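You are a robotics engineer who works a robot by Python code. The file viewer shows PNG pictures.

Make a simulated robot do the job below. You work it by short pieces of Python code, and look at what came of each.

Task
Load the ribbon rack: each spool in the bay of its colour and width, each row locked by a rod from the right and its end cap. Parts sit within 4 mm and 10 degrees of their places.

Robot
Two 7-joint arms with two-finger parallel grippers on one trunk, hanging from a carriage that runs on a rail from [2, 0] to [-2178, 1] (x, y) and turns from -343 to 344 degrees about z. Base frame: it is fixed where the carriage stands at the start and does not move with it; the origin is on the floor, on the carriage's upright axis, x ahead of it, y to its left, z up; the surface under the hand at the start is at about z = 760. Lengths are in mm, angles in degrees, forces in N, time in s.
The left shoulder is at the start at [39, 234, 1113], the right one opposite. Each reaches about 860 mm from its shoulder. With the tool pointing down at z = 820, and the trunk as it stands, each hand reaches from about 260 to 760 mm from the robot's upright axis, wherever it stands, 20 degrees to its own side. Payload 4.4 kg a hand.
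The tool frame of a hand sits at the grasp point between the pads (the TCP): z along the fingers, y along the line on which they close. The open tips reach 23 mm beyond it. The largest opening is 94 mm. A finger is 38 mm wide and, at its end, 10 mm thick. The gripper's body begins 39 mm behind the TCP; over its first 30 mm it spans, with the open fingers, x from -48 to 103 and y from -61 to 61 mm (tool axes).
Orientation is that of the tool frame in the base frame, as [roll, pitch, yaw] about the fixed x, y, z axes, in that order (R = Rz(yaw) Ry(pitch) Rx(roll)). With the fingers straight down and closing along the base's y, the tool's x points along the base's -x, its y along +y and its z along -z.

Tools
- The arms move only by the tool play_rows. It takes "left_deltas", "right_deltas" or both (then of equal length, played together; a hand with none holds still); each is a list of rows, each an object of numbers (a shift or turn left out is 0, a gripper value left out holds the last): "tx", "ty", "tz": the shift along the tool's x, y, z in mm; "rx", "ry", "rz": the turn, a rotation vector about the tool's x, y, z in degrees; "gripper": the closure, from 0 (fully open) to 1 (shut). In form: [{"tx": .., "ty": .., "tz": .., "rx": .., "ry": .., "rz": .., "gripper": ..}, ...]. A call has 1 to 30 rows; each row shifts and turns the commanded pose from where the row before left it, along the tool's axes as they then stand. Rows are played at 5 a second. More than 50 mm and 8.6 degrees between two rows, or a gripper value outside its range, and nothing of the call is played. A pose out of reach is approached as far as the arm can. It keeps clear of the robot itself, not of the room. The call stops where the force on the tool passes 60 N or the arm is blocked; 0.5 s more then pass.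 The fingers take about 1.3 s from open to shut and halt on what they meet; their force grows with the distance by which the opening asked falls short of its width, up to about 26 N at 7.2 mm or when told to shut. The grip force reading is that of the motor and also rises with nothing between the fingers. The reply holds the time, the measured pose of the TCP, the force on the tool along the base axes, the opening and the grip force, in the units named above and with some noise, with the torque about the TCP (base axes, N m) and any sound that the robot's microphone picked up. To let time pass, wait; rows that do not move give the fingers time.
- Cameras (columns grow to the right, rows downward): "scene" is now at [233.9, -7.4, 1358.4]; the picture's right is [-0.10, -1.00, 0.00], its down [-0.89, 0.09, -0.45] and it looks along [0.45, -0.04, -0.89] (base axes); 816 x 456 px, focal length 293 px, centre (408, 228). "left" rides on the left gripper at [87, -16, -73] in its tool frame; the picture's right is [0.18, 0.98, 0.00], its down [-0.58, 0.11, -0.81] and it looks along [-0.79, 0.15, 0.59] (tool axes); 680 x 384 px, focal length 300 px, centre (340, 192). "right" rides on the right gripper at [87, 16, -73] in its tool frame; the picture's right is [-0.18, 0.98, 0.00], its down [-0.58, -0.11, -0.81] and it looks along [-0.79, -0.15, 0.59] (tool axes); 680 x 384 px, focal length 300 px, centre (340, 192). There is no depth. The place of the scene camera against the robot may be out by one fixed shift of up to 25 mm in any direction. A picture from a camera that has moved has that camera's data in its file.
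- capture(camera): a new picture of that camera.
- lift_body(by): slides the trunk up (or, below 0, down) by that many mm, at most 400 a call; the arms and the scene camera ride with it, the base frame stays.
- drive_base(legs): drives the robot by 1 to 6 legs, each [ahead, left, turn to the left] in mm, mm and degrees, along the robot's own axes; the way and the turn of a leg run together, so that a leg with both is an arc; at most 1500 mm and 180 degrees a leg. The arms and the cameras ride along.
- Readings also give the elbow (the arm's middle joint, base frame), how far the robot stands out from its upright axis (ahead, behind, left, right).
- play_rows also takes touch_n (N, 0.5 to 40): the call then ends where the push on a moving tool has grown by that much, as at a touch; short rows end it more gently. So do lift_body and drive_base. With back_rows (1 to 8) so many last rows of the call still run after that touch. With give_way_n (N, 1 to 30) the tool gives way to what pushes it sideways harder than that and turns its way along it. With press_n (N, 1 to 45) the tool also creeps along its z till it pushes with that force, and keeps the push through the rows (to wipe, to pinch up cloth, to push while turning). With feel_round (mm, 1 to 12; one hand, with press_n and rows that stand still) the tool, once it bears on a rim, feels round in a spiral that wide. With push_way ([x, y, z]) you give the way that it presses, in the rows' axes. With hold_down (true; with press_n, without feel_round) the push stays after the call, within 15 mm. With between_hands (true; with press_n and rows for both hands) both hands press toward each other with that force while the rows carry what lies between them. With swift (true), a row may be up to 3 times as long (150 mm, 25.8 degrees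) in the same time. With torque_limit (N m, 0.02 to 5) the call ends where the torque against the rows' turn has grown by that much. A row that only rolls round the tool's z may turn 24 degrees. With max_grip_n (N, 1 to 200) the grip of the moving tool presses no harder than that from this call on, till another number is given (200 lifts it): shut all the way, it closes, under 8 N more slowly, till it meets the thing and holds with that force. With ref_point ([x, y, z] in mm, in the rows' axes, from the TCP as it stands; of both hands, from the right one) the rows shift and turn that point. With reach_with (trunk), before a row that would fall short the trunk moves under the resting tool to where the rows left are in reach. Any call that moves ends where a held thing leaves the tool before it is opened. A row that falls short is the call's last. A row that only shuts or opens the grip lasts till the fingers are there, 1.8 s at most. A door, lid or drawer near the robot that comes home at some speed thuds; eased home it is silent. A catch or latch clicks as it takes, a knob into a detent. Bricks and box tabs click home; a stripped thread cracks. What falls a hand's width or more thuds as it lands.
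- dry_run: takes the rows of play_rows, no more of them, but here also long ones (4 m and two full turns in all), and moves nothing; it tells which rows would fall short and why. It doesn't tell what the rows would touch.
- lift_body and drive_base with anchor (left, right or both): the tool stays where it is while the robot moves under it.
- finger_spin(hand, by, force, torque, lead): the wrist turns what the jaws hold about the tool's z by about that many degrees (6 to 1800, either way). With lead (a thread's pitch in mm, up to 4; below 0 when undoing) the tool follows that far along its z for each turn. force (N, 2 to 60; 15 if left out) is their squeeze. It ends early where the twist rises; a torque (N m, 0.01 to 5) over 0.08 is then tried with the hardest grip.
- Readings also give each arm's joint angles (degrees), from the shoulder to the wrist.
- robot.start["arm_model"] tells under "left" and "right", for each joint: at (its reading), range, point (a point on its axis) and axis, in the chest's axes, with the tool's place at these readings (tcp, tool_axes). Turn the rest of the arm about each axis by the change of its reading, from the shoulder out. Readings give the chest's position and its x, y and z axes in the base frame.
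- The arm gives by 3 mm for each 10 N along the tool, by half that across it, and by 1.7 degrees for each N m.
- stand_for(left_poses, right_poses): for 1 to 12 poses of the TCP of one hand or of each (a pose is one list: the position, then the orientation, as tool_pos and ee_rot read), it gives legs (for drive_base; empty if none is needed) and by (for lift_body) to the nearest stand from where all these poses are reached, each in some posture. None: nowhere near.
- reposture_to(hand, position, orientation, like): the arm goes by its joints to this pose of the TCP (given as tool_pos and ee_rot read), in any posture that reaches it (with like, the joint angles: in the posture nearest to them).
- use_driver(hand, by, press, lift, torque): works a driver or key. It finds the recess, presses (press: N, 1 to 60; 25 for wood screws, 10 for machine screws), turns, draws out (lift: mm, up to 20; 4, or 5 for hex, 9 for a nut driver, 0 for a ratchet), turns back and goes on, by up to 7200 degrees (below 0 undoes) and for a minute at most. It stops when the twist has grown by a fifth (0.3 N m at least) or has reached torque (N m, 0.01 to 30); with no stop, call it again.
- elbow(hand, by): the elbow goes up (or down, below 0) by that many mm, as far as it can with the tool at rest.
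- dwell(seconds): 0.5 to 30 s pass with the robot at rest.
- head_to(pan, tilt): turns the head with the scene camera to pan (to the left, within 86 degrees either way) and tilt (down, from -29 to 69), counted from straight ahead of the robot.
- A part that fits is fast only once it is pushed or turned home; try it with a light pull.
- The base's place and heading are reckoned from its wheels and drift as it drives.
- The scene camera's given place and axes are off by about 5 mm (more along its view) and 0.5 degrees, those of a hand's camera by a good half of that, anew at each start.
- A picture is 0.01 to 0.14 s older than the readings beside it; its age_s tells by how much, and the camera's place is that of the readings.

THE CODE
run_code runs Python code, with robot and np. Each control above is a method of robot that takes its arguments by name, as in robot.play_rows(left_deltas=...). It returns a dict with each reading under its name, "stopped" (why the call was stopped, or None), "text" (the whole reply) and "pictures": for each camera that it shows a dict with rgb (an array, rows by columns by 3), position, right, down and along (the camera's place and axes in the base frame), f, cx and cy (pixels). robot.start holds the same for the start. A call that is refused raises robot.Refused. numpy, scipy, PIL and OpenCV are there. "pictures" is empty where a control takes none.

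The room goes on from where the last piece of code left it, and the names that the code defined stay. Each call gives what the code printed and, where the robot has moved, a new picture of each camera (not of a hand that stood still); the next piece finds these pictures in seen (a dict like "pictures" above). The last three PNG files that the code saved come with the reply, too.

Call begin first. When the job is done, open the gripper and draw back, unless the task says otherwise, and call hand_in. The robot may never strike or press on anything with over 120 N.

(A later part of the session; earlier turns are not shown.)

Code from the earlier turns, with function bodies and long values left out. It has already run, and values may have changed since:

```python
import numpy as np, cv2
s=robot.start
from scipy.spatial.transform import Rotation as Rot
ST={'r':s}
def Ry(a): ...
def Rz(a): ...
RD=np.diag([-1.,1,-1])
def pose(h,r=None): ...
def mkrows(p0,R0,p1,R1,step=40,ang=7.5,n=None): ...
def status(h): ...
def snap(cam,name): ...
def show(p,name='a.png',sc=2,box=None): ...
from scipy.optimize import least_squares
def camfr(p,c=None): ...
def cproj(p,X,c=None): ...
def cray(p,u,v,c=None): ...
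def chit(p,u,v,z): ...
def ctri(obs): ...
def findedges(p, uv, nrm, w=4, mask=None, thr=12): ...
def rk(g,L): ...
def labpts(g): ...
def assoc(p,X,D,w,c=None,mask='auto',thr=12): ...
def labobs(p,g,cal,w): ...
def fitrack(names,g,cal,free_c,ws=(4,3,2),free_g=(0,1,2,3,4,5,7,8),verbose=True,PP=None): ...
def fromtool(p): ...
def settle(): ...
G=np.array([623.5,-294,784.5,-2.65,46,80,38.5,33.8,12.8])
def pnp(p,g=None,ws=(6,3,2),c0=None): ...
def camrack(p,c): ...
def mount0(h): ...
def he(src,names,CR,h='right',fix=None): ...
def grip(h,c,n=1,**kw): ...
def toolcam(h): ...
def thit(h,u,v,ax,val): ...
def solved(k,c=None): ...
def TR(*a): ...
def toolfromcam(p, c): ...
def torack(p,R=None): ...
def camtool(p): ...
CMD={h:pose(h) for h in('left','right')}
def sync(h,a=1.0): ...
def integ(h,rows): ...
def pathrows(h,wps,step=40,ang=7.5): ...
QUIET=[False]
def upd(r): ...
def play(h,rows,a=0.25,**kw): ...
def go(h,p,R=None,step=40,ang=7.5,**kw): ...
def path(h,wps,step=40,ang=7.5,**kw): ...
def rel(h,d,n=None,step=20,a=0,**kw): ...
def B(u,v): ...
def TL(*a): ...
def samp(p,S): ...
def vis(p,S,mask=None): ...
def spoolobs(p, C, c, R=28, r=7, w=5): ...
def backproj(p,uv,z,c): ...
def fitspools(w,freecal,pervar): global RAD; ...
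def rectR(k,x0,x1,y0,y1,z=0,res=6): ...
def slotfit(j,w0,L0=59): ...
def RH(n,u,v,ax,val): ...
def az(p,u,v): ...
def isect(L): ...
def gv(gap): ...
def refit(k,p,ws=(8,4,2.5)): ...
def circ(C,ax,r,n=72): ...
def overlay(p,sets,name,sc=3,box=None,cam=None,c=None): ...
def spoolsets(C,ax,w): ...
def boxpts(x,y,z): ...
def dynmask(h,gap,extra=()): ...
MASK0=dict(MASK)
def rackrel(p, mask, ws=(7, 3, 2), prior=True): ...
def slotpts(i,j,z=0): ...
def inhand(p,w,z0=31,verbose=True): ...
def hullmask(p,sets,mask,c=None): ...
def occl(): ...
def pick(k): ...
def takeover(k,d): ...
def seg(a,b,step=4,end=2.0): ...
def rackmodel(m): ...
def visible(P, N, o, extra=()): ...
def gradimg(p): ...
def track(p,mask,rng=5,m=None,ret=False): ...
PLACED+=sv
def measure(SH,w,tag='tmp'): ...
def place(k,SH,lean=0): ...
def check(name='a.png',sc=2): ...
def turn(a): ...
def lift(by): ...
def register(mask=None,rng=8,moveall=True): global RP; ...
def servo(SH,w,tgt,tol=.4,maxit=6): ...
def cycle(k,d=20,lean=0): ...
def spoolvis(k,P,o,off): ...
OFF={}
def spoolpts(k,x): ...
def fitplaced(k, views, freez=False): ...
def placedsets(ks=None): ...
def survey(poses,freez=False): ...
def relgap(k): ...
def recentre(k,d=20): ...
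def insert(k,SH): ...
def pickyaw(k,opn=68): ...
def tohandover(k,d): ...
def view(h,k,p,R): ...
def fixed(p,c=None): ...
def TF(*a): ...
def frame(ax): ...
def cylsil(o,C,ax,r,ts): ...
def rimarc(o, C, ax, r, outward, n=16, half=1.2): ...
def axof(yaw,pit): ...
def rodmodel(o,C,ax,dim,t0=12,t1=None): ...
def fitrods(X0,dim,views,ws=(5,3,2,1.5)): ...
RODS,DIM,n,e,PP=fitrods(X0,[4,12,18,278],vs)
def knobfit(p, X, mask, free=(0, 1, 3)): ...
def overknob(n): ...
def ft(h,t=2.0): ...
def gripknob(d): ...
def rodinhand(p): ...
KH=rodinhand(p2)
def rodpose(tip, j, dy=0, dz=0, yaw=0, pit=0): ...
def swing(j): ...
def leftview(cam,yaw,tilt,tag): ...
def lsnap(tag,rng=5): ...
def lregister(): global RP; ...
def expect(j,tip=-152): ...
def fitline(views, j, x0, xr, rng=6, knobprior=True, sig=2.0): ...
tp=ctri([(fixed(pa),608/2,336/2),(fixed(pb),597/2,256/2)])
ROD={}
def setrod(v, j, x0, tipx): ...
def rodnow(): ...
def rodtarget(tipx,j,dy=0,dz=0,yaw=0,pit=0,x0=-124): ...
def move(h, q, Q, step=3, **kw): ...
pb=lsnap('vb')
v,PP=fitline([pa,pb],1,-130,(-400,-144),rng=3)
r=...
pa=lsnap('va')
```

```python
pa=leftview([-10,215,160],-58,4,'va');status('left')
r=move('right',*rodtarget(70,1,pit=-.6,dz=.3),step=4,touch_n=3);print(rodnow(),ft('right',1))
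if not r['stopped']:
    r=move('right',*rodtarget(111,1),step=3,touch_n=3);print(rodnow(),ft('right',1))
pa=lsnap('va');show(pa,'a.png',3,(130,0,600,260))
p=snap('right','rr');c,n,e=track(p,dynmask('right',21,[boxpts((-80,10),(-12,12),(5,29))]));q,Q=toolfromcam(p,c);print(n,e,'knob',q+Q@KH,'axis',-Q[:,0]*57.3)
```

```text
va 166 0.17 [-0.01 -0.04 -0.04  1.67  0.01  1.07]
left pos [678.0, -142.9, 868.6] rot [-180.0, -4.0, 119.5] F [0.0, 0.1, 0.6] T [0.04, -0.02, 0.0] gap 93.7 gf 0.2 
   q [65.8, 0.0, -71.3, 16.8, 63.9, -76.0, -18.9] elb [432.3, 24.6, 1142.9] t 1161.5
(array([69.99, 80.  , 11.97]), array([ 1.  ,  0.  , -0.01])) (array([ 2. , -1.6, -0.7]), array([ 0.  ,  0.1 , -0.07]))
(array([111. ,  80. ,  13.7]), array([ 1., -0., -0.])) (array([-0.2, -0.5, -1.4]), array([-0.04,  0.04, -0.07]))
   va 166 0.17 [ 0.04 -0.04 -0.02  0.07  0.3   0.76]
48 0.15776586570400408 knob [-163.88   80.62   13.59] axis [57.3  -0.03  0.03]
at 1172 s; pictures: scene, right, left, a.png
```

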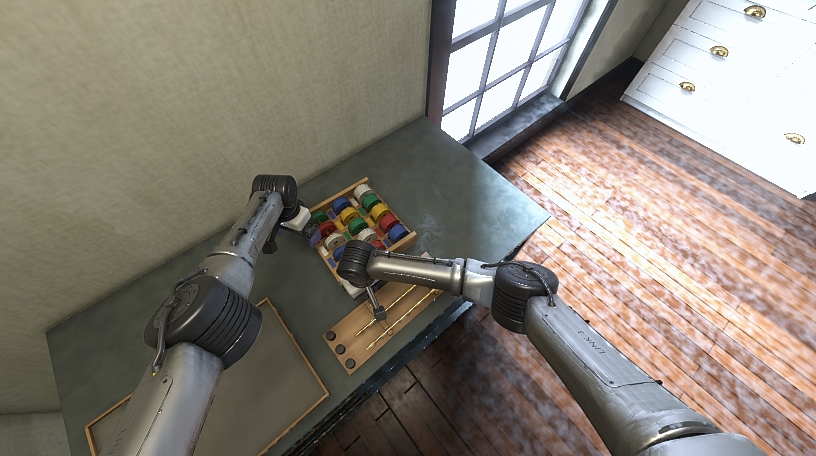

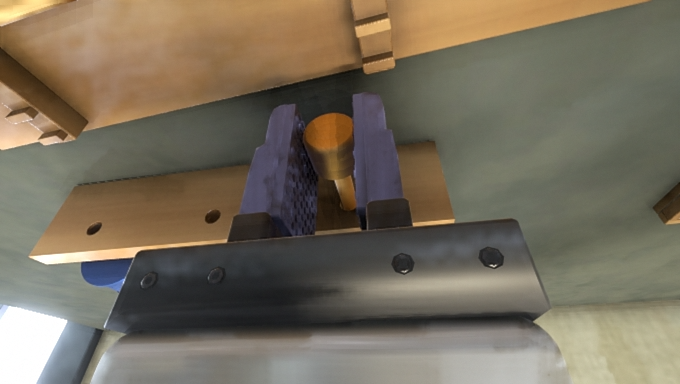

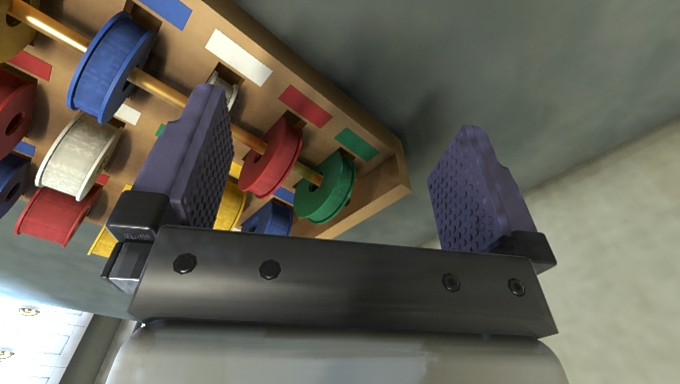

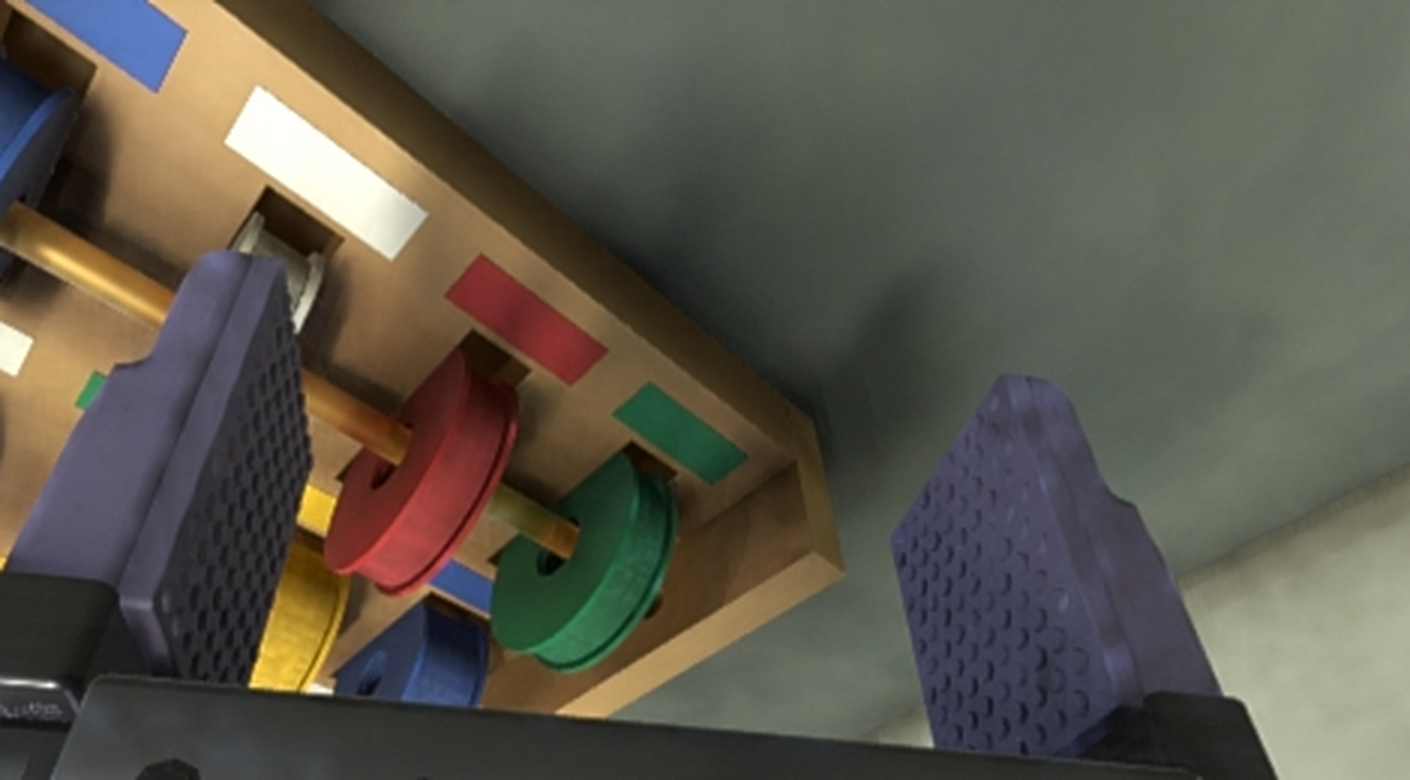

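```python
v,PP=fitline([pa],1,0,(-110,85),rng=5)
C=rk(G,[-165,80,13.7]);overlay(pa,[cylsil(camfr(pa,pa['c'])[0],C,axof(G[3],0),4,np.arange(40,277,3.))[0]]+placedsets([k for k in PLACED if k[-1]=='n']),'a.png',3,(0,0,420,260),c=pa['c'])
print(ft('right',3))
for k in PLACED:
    if k[-1]=='n': print(k,OFF[k],fitplaced(k,[(pa,pa['c'],MASK0['left'])]))
```

```text
line dy,dz,yaw,pitch [ 4.93  2.8   0.83 -0.26] pts [49] err 0.11 knob by line [-164.52    2.55    3.56] by arm [-164.54    1.31   -1.8 ]
(array([-0.3, -0.4, -0.2]), array([ 0.01,  0.02, -0.03]))
green_n (np.float64(-0.8266594563452888), np.float64(-0.2914158717881148)) (array([0.12, 1.  ]), 88, np.float64(0.2155435445558329))
blue_n (np.float64(0.3656774725007063), np.float64(-1.225221023565064)) (array([ 0.21, -1.32]), 86, np.float64(0.18748708048757962))
yellow_n (np.float64(0.5093205641513294), np.float64(0.33472775729107984)) (array([0.5 , 0.15]), 22, np.float64(0.20182895442652826))
white_n (np.float64(0.42221163173713366), np.float64(-2.490247261223624)) (array([-0.45, -6.35]), 6, np.float64(0.09513844614769965))
red_n (np.float64(0.32375023286153226), np.float64(-1.5284231077550126)) (array([ 0.48, -1.07]), 86, np.float64(0.14663799896132784))
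at 1175 s; pictures: scene, a.png
```

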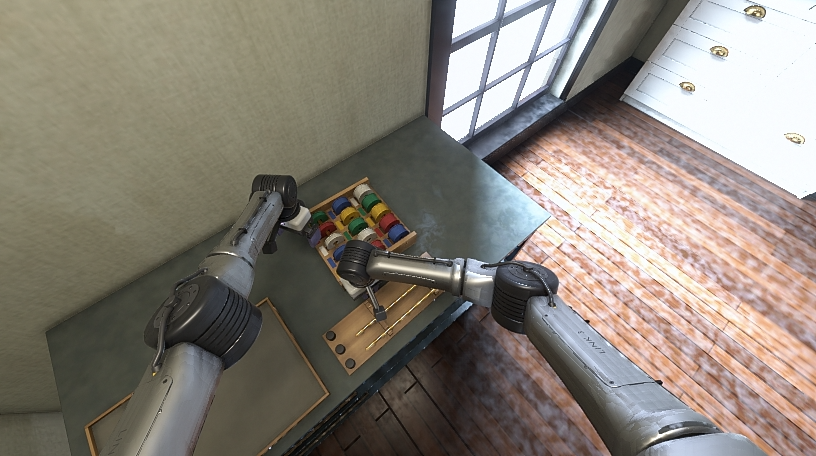

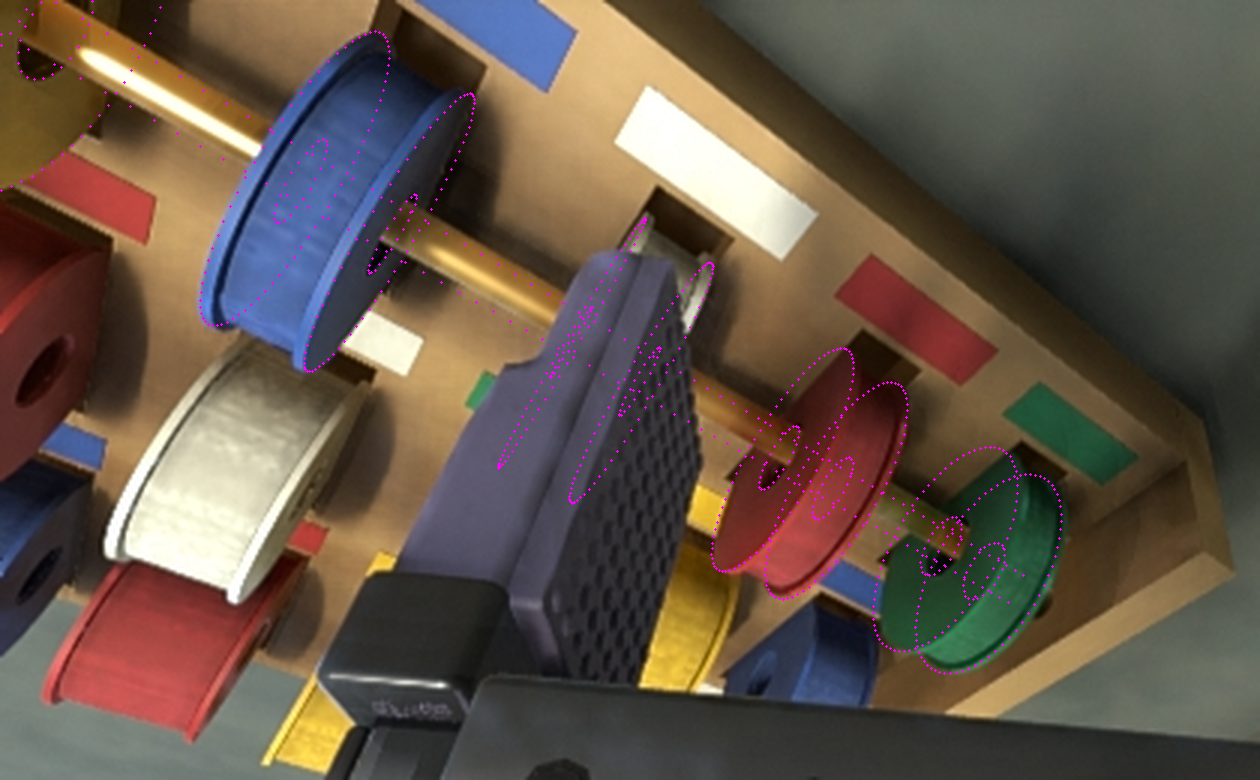

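```python
def sideerr(p,j,xr=(-110,85)):
    # offset of the rod from the row's axis, across the line of sight, expressed as height
    import io,contextlib
    with contextlib.redirect_stdout(io.StringIO()): v,PP=fitline([p],j,0,xr,rng=5)
    o=camrack(p,p['c'])[0];k=(o[2]-13.7)/(o[1]-80*j)
    f=lambda x:(v[1]+x*np.radians(v[3]))-k*(v[0]+x*np.radians(v[2]))
    return np.array([f(-124),f(118)])
print(sideerr(pa,1))
T_,ax=rodnow()
r=move('right',*rodtarget(111,1,pit=.8),step=1);settle()
pa=lsnap('va');print(sideerr(pa,1),ft('right',2))
p=snap('right','rr');c,n,e=track(p,dynmask('right',21,[boxpts((-80,10),(-12,12),(5,29))]));q,Q=toolfromcam(p,c);print(n,e,'knob',q+Q@KH,'axis',-Q[:,0]*57.3)
```

```text
[-0.15 -5.19]
   va 166 0.16 [ 0.05 -0.03 -0.02  0.07  0.4   0.72]
[-0.26 -0.14] (array([ 0. , -1.7, -0.1]), array([ 0.  ,  0.02, -0.07]))
47 0.16937405352689588 knob [-163.57   80.63   12.72] axis [57.29 -0.11  1.07]
at 1178 s; pictures: scene
```

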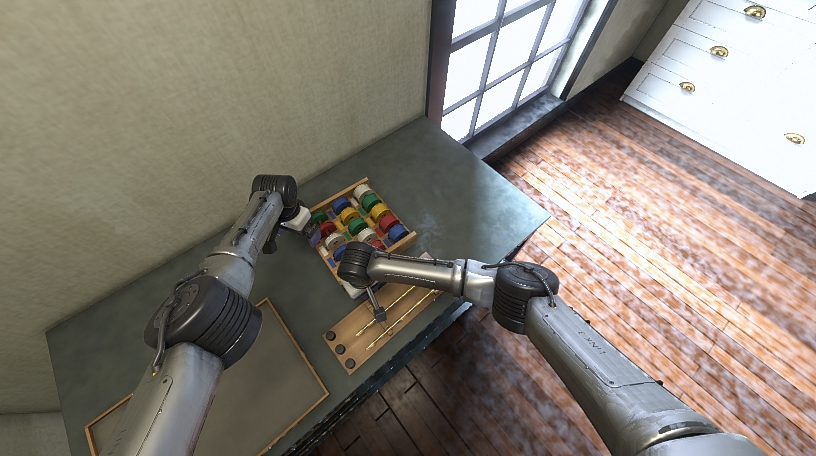

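```python
def shift(h,d,step=1.,**kw): return move(h,CMD[h][0]+Rz(G[3])@np.asarray(d,float),CMD[h][1],step=step,**kw)
def knobnow():
    p=snap('right','rr');c,n,e=track(p,dynmask('right',21,[boxpts((-80,10),(-12,12),(5,29))]));q,Q=toolfromcam(p,c);print('  knob',q+Q@KH,'axis',-Q[:,0]*57.3,n,round(e,2));return q+Q@KH
shift('right',[0,-.6,0]);settle();pa=lsnap('va');print(sideerr(pa,1),ft('right',1.5));knobnow()
r=shift('right',[21,0,0],step=1.,touch_n=3);print(ft('right',1.5));knobnow();pa=lsnap('va');print(sideerr(pa,1));show(pa,'a.png',3,(130,0,600,260))
```

```text
va 166 0.17 [ 0.02 -0.03 -0.03 -0.02  0.21  0.75]
[-0.48 -0.91] (array([-0.2,  0.1, -0.2]), array([ 0.01,  0.04, -0.02]))
  knob [-163.97   80.74   12.73] axis [57.29  0.04  1.  ] 48 0.18
STOPPED: stopped in row 21 (right hand): the force on the tool changed by as much as was asked; the commanded pose now lies on the row's line, as far along as the tool got
(array([ 0.7, -0.2, -3.6]), array([ 0.03,  0.08, -0.01]))
  knob [-143.72   79.92   12.93] axis [57.29  0.05  0.83] 75 0.19
   va 166 0.15 [ 0.03 -0.04 -0.04  0.1   0.27  0.71]
[ 0.85 -0.35]
at 1187 s; pictures: scene, right, a.png
```

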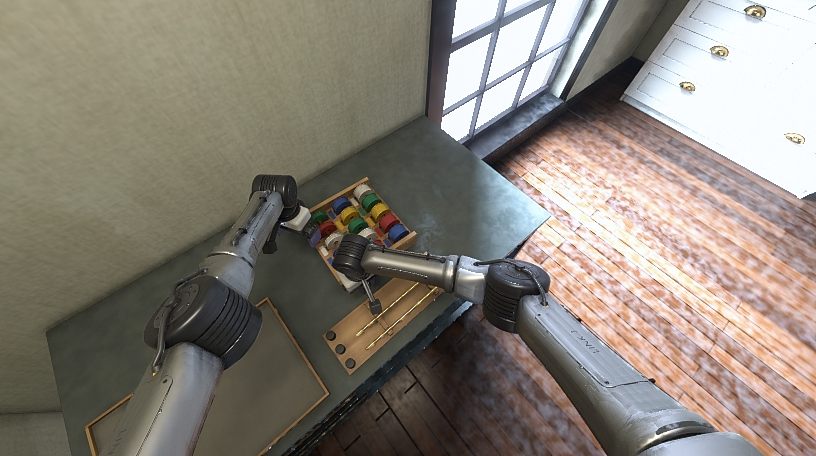

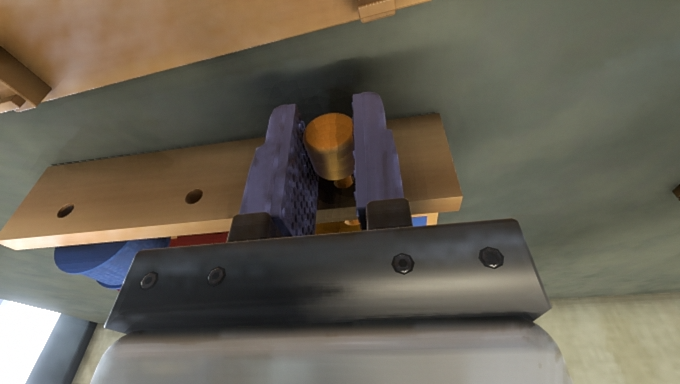

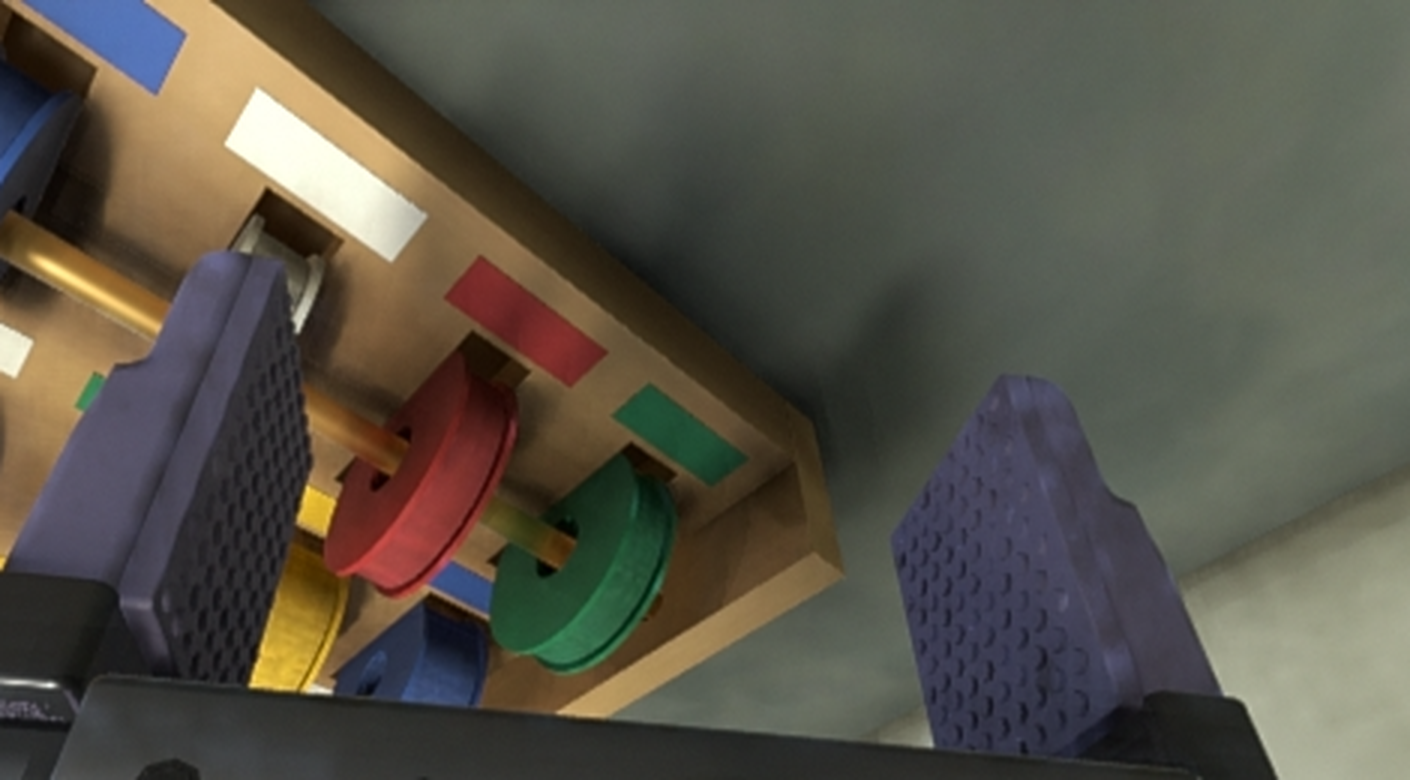

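```python
def pushhome(j,kx,touch=3):
    grip('right',gv(34));settle();shift('right',[-8,0,30],step=8);grip('right',1,max_grip_n=10)
    R=Rz(G[3])@RD
    q=rk(G,[kx-18-19-7,80*j,13.7+23-7]);go('right',q+[0,0,28],R);r=move('right',q,R,step=3,touch_n=3);assert not r['stopped']
    r=shift('right',[7+(-130-kx)+3,0,0],step=.8,touch_n=touch);print(r['text'].split('\n')[-1]);F=ft('right',1.5);print(F)
    p=snap('right','rr');c,n,e=track(p,dynmask('right',0,[boxpts((-40,10),(-12,12),(5,29))]));q,Q=toolfromcam(p,c);print('finger front',q+Q@[-19,0,16],n,e)
pushhome(1,-143.7)
pa=lsnap('va');show(pa,'a.png',3,(130,0,600,260))
```

```text
STOPPED: stopped in row 25 (right hand): the force on the tool changed by as much as was asked; the commanded pose now lies on the row's line, as far along as the tool got
stopped in row 25 (right hand): the force on the tool changed by as much as was asked; the commanded pose now lies on the row's line, as far along as the tool got
(array([-0.8,  0.3, -0.4]), array([ 0.  ,  0.  , -0.02]))
finger front [-148.88   78.8    15.44] 68 0.18126875778112916
   va 166 0.15 [ 0.02 -0.04 -0.04  0.    0.23  0.78]
at 1202 s; pictures: scene, right, a.png
```

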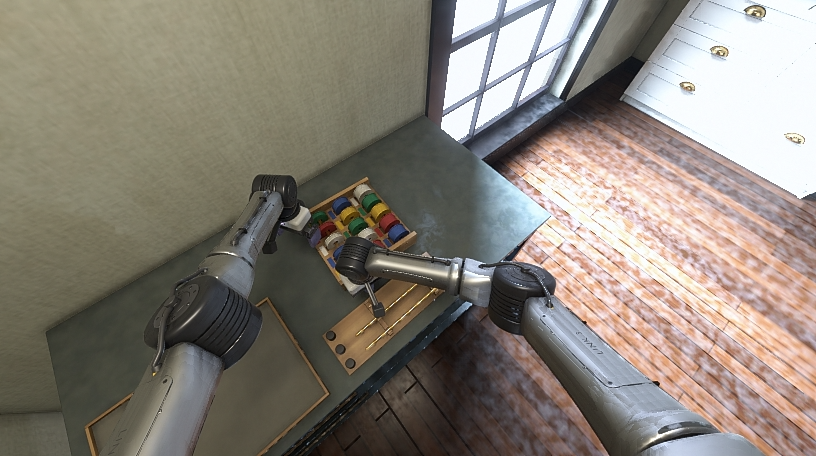

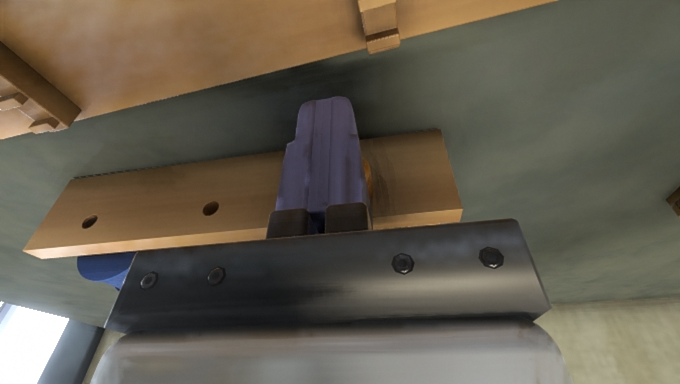

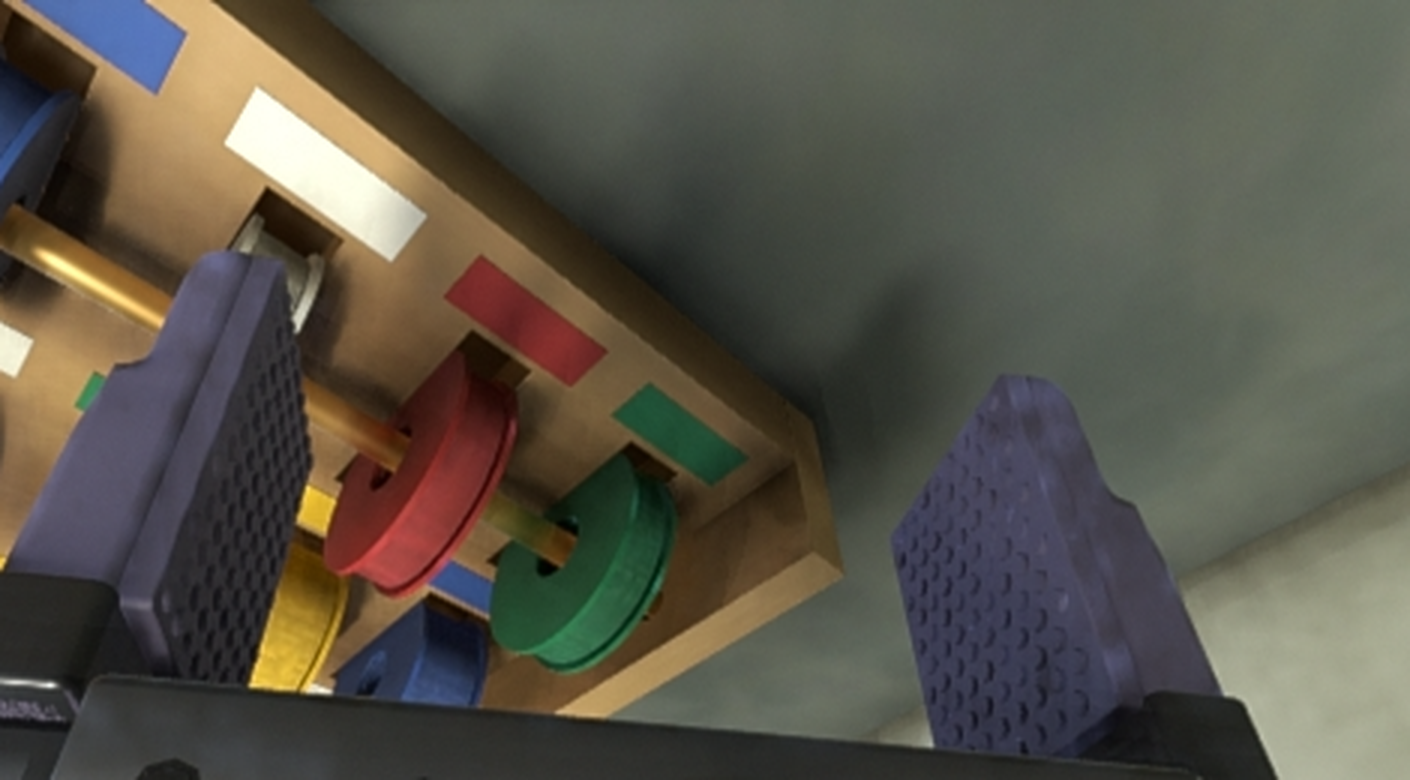

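```python
KNOWN=set(ST['r'].keys())|set(s.keys())
def upd(r):
    ST['r']=r
    if r.get('stopped') and not QUIET[0]: print('STOPPED:',r['stopped'])
    for k in r:
        if k not in KNOWN and 'joints allow' not in k: print('  NEW',k,r[k])
    t=r['text'].lower()
    for wd in('click','thud','sound','heard','crack'):
        if wd in t: print('  TEXT:',[l for l in r['text'].split('\n') if wd in l.lower()])
    return r
r=shift('right',[4,0,0],step=.5,touch_n=10);print(r['text']);print(ft('right',1))
p=snap('right','rr');c,n,e=track(p,dynmask('right',0,[boxpts((-40,10),(-12,12),(5,29))]));q,Q=toolfromcam(p,c);print('finger front',q+Q@[-19,0,16],n,e)
pa=lsnap('va')
shift('right',[-12,0,0],step=4);shift('right',[0,0,50],step=15);grip('right',0,max_grip_n=200);settle();show(snap('right','rr'),'a.png',3,(130,0,600,260))
```

```text
time_s: 1203.6
left_tool_pos: [675.3, -144.6, 867.8]
left_ee_rot: [-180.0, -4.0, 119.5]
left_force: [-0.2, 0.2, -0.2]
left_ft_torque: [-0.05, -0.01, 0.04]
left_finger_gap: 93.7
left_gripper_force: 0.1
left_joint angles: [65.9, -0.3, -71.2, 16.0, 64.0, -75.7, -19.3]
left_elbow: [436.7, 24.7, 1143.4]
right_tool_pos: [460.3, -205.4, 816.9]
right_ee_rot: [-179.9, -0.1, 177.0]
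right_force: [-6.3, -0.4, 1.7]
right_ft_torque: [-0.03, 0.06, -0.01]
right_finger_gap: 0.0
right_gripper_force: 8.3
right_joint angles: [49.0, 8.3, -77.1, 70.2, 50.0, -81.5, 38.6]
right_elbow: [189.8, -369.8, 1047.0]
right joints allow a turn about the tool's z of: [160.0, -220.0]
trunk travel left (down, up): [-425.0, 345.0]
robot x, y, heading: [-0.8, 1.3, -24.6]
stands out: [736.0, 94.0, 298.0, 336.0]
chest position: [-3.2, 0.0, 1287.2]
chest axes: [[0.9094, -0.416, -0.0007], [0.416, 0.9094, -0.0005], [0.0009, 0.0001, 1.0]]
head pan, tilt: [-15.1, 60.0]
(array([-4.8, -0.4,  1.3]), array([-0.03,  0.04, -0.03]))
finger front [-148.83   78.99   14.78] 68 0.17565366577560637
   va 168 0.16 [-0.01  0.   -0.04 -0.4   0.48  0.5 ]
at 1210 s; pictures: scene, right, a.png
```

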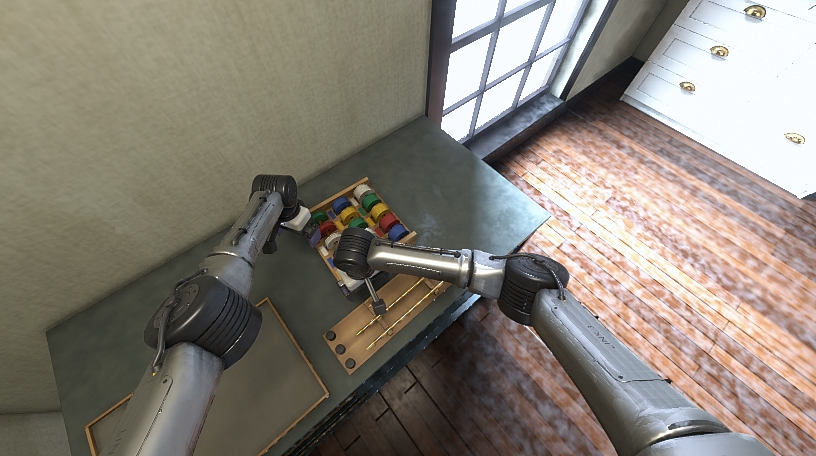

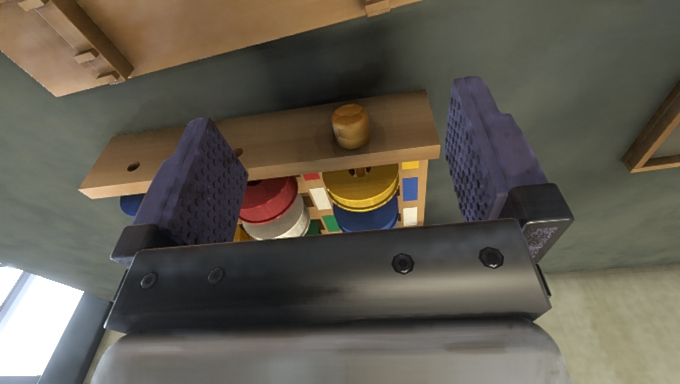

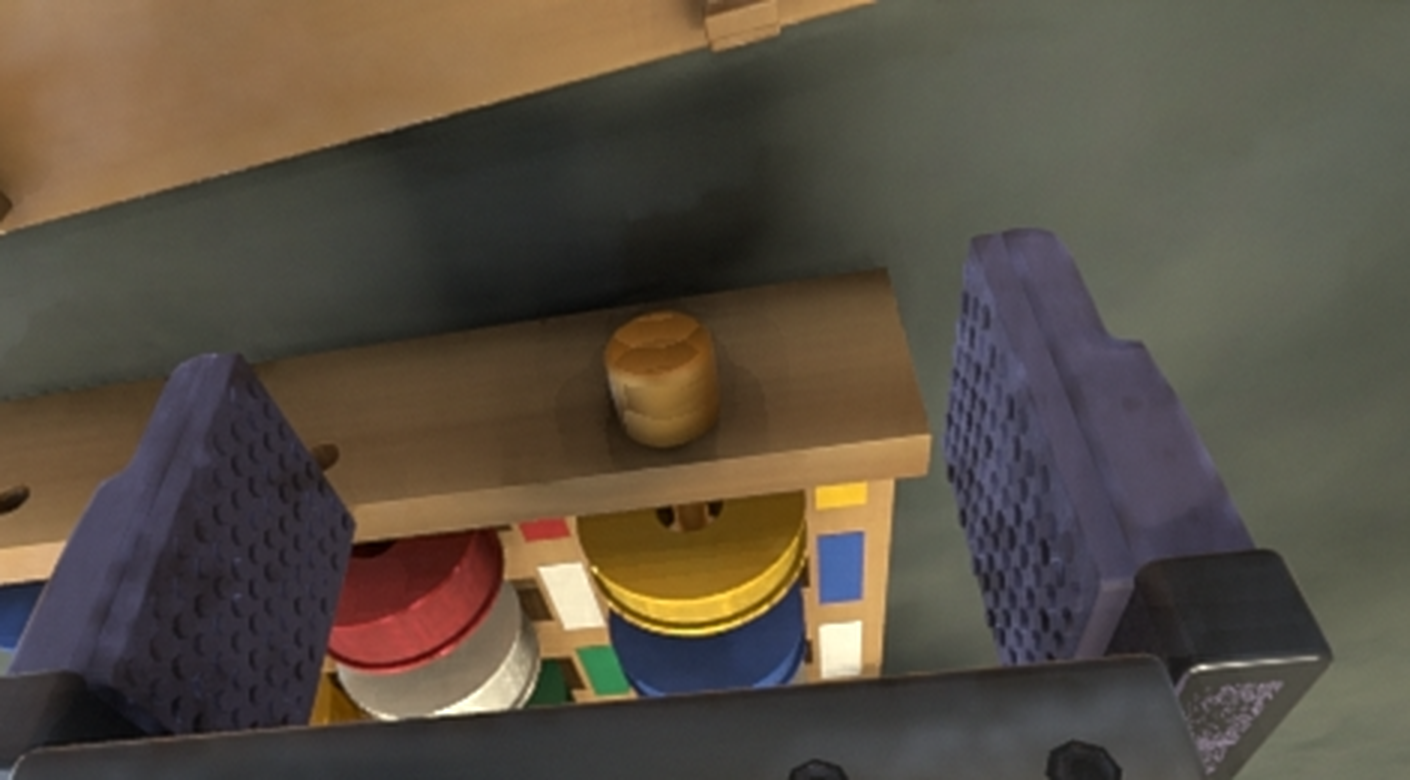

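```python
Gold=G.copy();Gold[:2]-=[1.07,-3.76];Gold[3]+=.31
RODR=[(Rz(Gold[3]).T@(X[:3]-Gold[:3]),X[3]-Gold[3]) for X in RODS]
CAPR=[Rz(Gold[3]).T@(np.array(c)-Gold[:3]) for c in([420.3,-64,788],[378.4,-65,788],[336.5,-66,788])]
go('left',[500,60,1000],Rz(-60)@Ry(10)@RD);go('right',[430,-300,960],Rz(20)@RD)
turn(-9);lift(-45)
go('right',rk(G,[-110,-50,150]),Rz(G[3]+20)@Ry(10)@RD);register()
def rodsworld():
    for n,(q,a) in enumerate(RODR): RODS[n,:3]=rk(G,q);RODS[n,3]=a+G[3]
rodsworld();print(RODS)
d=overknob(1);status('right')
```

```text
base [-1.6, 1.2, -33.4] [-0.9, -0.0, 1289.4]
chest [-1.6, 1.2, 1244.7]
register 265 0.15 [-0.23  3.3   0.8 ] 0.29
[[ 429.41 -385.37  784.5    91.28    0.  ]
 [ 386.19 -386.42  784.5    91.28    0.  ]
 [ 344.24 -387.51  784.5    91.28    0.  ]]
knob [ 384.63 -384.04  784.5    91.26    0.  ] 79 0.31 in tool [-4.04  2.5  47.02] yaw in tool -0.1463225776557447
right pos [387.2, -397.3, 832.5] rot [-179.9, -0.3, -88.7] F [-1.0, 0.8, -0.4] T [0.01, 0.0, 0.0] gap 32.0 gf 0.1 
   q [60.0, 25.0, -84.2, 80.6, 64.0, -78.7, -68.1] elb [85.0, -496.9, 1069.4] t 1223.2
at 1223 s; pictures: scene, right, left, a.png
```

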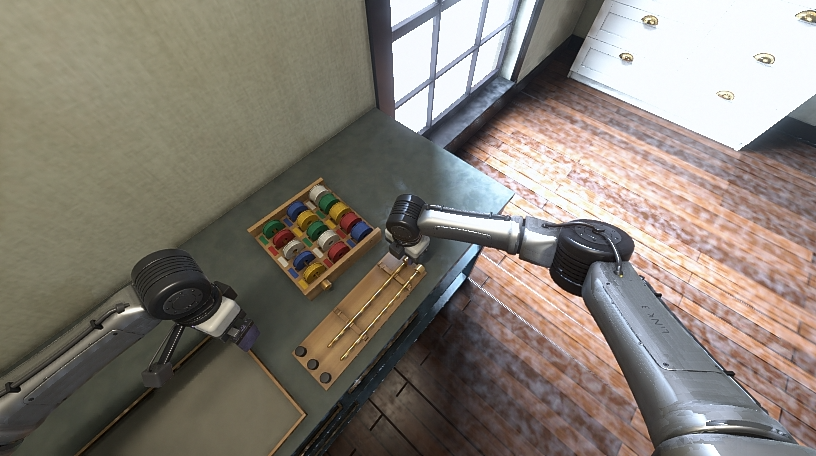

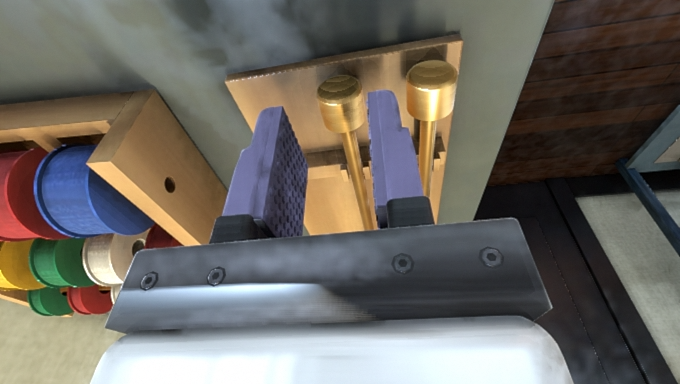

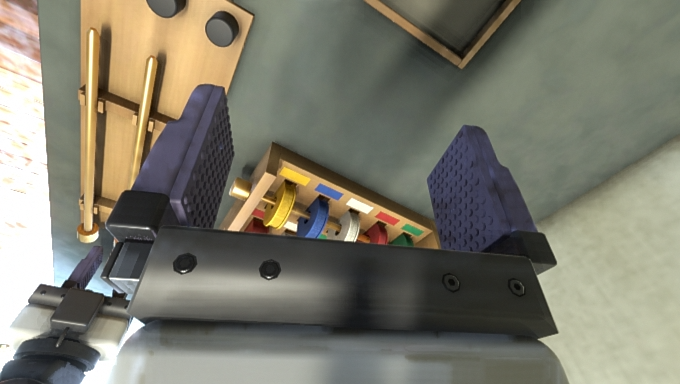

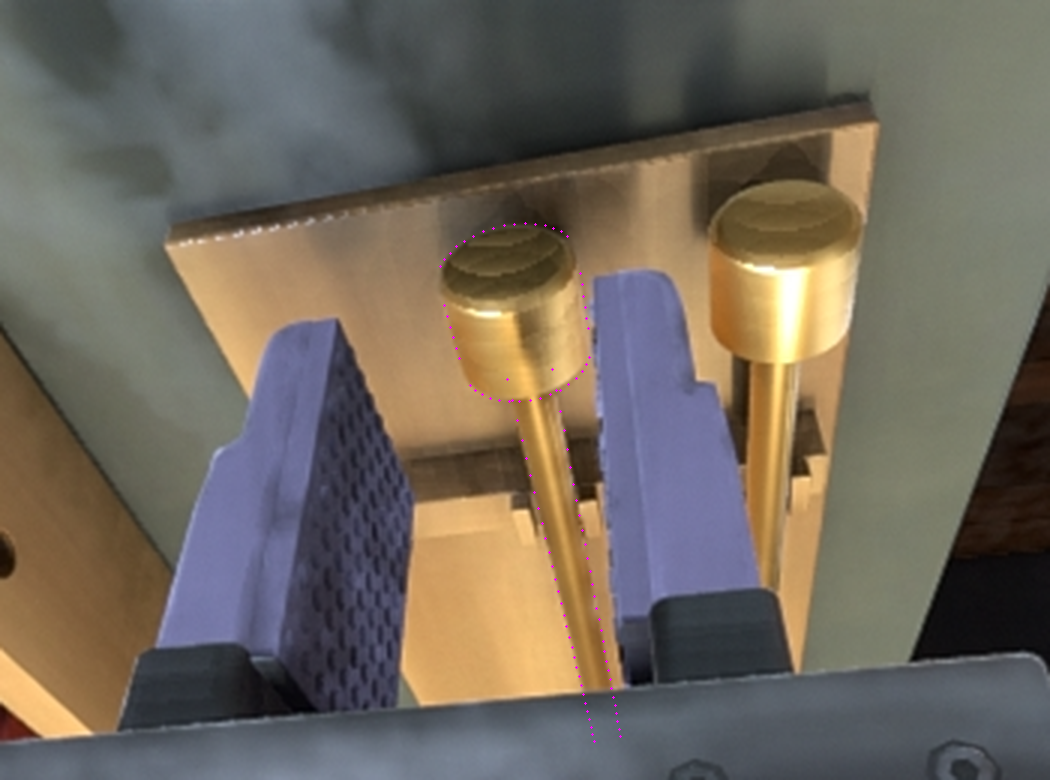

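```python
F0=gripknob(d);rel('right',[0,0,14],step=2);p=snap('right','g1');print(rodinhand(p));KH=np.array([-10,-.65,16.])
rel('right',[0,0,40],step=10)
swing(0)
def twoviews(j,first='a'):
    out={}
    for w in(('a','b') if first=='a' else ('b','a')):
        out[w]=leftview([-170,80*j+110,165],-85,12,'va') if w=='a' else leftview([-215,80*j+20,175],-10,20,'vb')
    return out['a'],out['b']
pa,pb=twoviews(0)
v,PP=fitline([pa,pb],0,-152,(-400,-160))
overlay(pa,[PP[0]],'a.png',3,(0,0,420,220),c=pa['c']);overlay(pb,[PP[1]],'b.png',4,(200,0,420,220),c=pb['c']);status('left')
```

```text
before (array([-0.9, -0.1,  0.3]), array([ 0.05, -0.02, -0.03])) gripped (array([-0.3,  0.2, -0.1]), array([-0.01,  0.02,  0.02])) gap 20.9
[-10.11  -0.65  18.92]
right pos [186.5, -272.6, 816.3] rot [-179.8, 0.1, 177.5] F [-1.2, -0.4, -0.7] T [0.0, 0.02, 0.01] gap 20.9 gf 26.0 
   q [35.7, 37.7, -78.9, 122.6, 41.8, -91.9, 48.6] elb [-52.7, -492.3, 991.0] t 1242.5
   va 171 0.19 [ 0.04  0.22 -0.18  0.04 -1.26 -1.03]
   vb 92 0.17 [-0.22  0.05 -0.28  0.13 -1.96 -0.63]
line dy,dz,yaw,pitch [-1.6   0.1  -0.37  0.1 ] pts [81, 40] err 0.10 knob by line [-428.15    0.2    -0.38] by arm [-428.16   -0.04    0.1 ]
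left pos [469.3, -259.2, 861.1] rot [179.8, -20.2, 167.6] F [0.2, -0.1, 0.3] T [-0.03, 0.01, -0.02] gap 93.7 gf 0.0 
   q [52.5, 11.7, -61.8, 67.5, 68.0, -98.9, 68.8] elb [443.1, 47.8, 1028.9] t 1248.1
at 1248 s; pictures: scene, right, left, a.png, b.png
```

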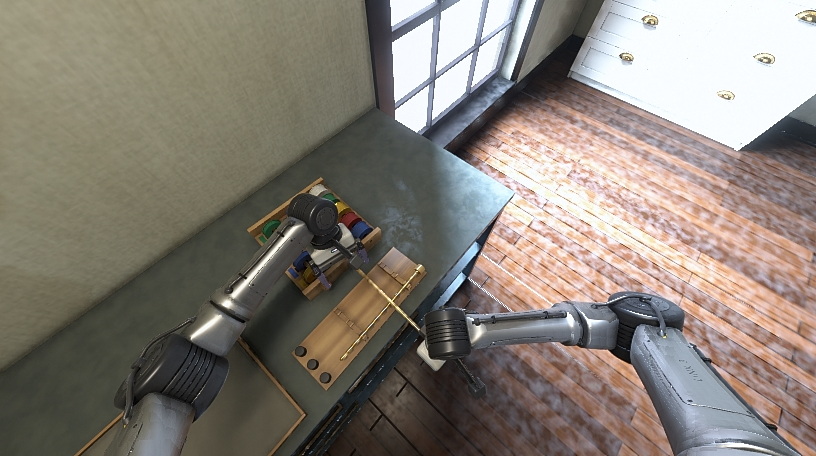

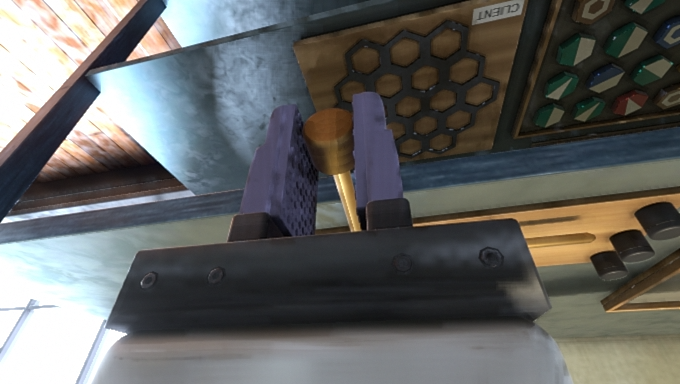

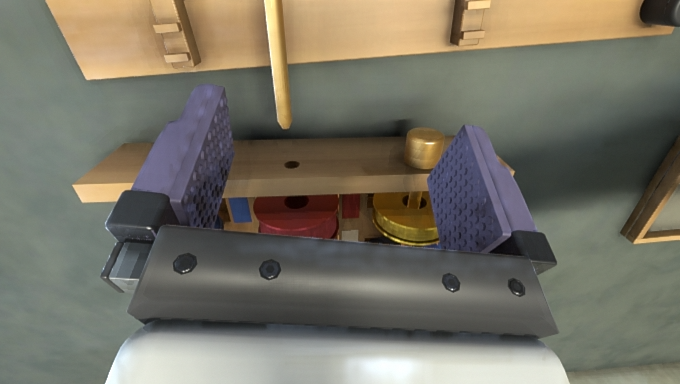

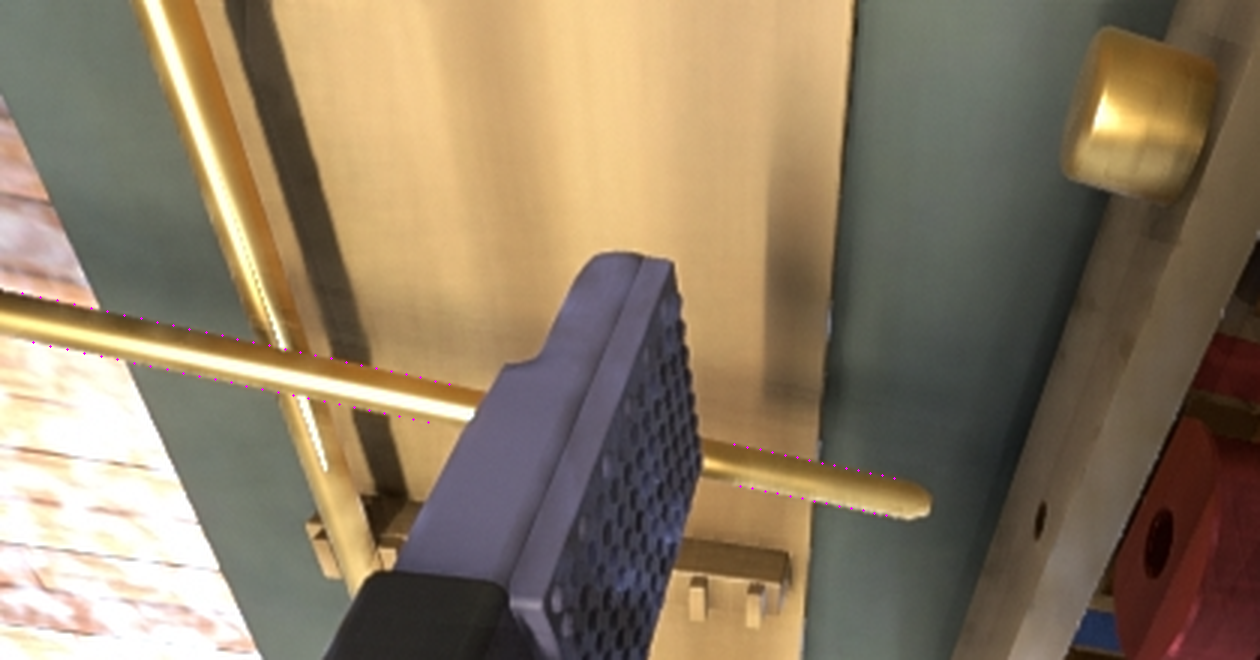

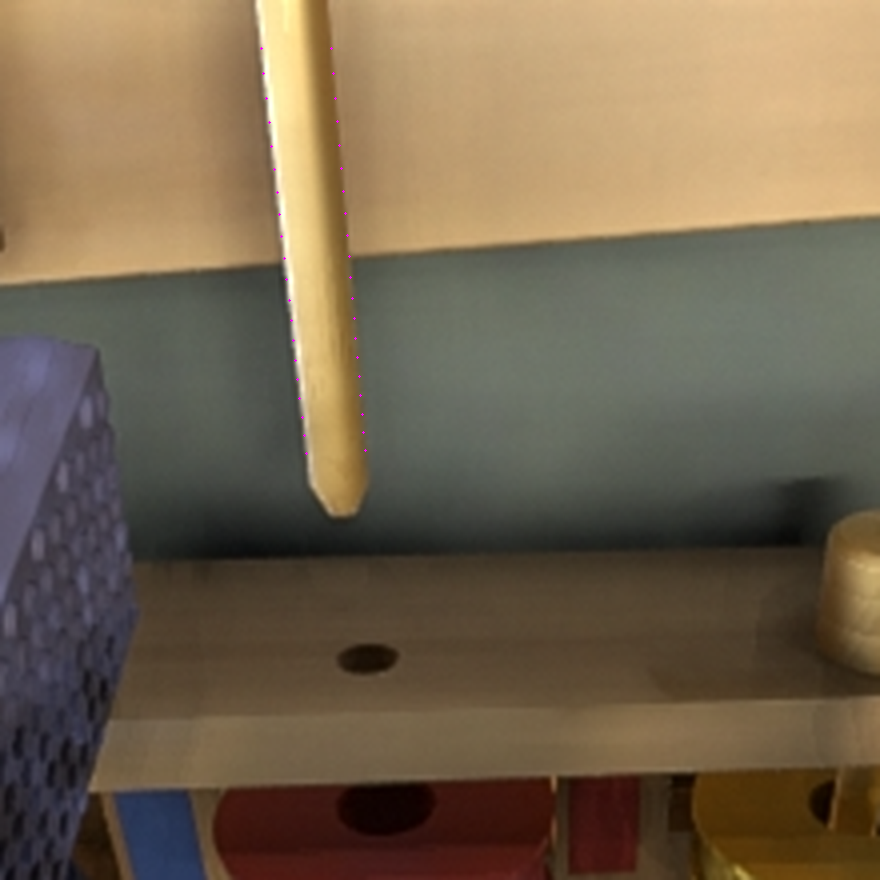

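```python
setrod(v*[1,1,.7,.7],0,-152,-152)
move('right',*rodtarget(-137,0),step=3,touch_n=2.5);settle()
pa,pb=twoviews(0,'b')
v,PP=fitline([pa,pb],0,-130,(-400,-145),rng=3)
assert abs(v[0])<1.5 and abs(v[1])<1.5
setrod(v*[1,1,.6,.6],0,-130,-137)
r=move('right',*rodtarget(-112,0,pit=-.2),step=1.5,touch_n=3);print(rodnow(),ft('right',1))
if not r['stopped']:
    r=move('right',*rodtarget(-30,0,pit=-.5,dz=0),step=4,touch_n=3);print(rodnow(),ft('right',1))
pa=lsnap('va');show(pa,'a.png',2,(0,0,680,260));fitline([pa],0,-124,(-290,-135),rng=3)
```

```text
vb 93 0.2 [-0.17  0.04 -0.28  0.24 -1.82 -0.69]
   va 168 0.14 [ 0.03  0.19 -0.18 -0.51 -1.91 -0.8 ]
line dy,dz,yaw,pitch [-2.07  0.16 -0.3   0.09] pts [93, 53] err 0.15 knob by line [-413.16   -0.59   -0.31] by arm [-413.16    0.3     0.34]
Traceback (most recent call last):
  File "code69", line 6, in <module>
    assert abs(v[0])<1.5 and abs(v[1])<1.5
           ^^^^^^^^^^^^^^^^^^^^^^^^^^^^^^^
AssertionError
at 1254 s; pictures: scene, right, left
```

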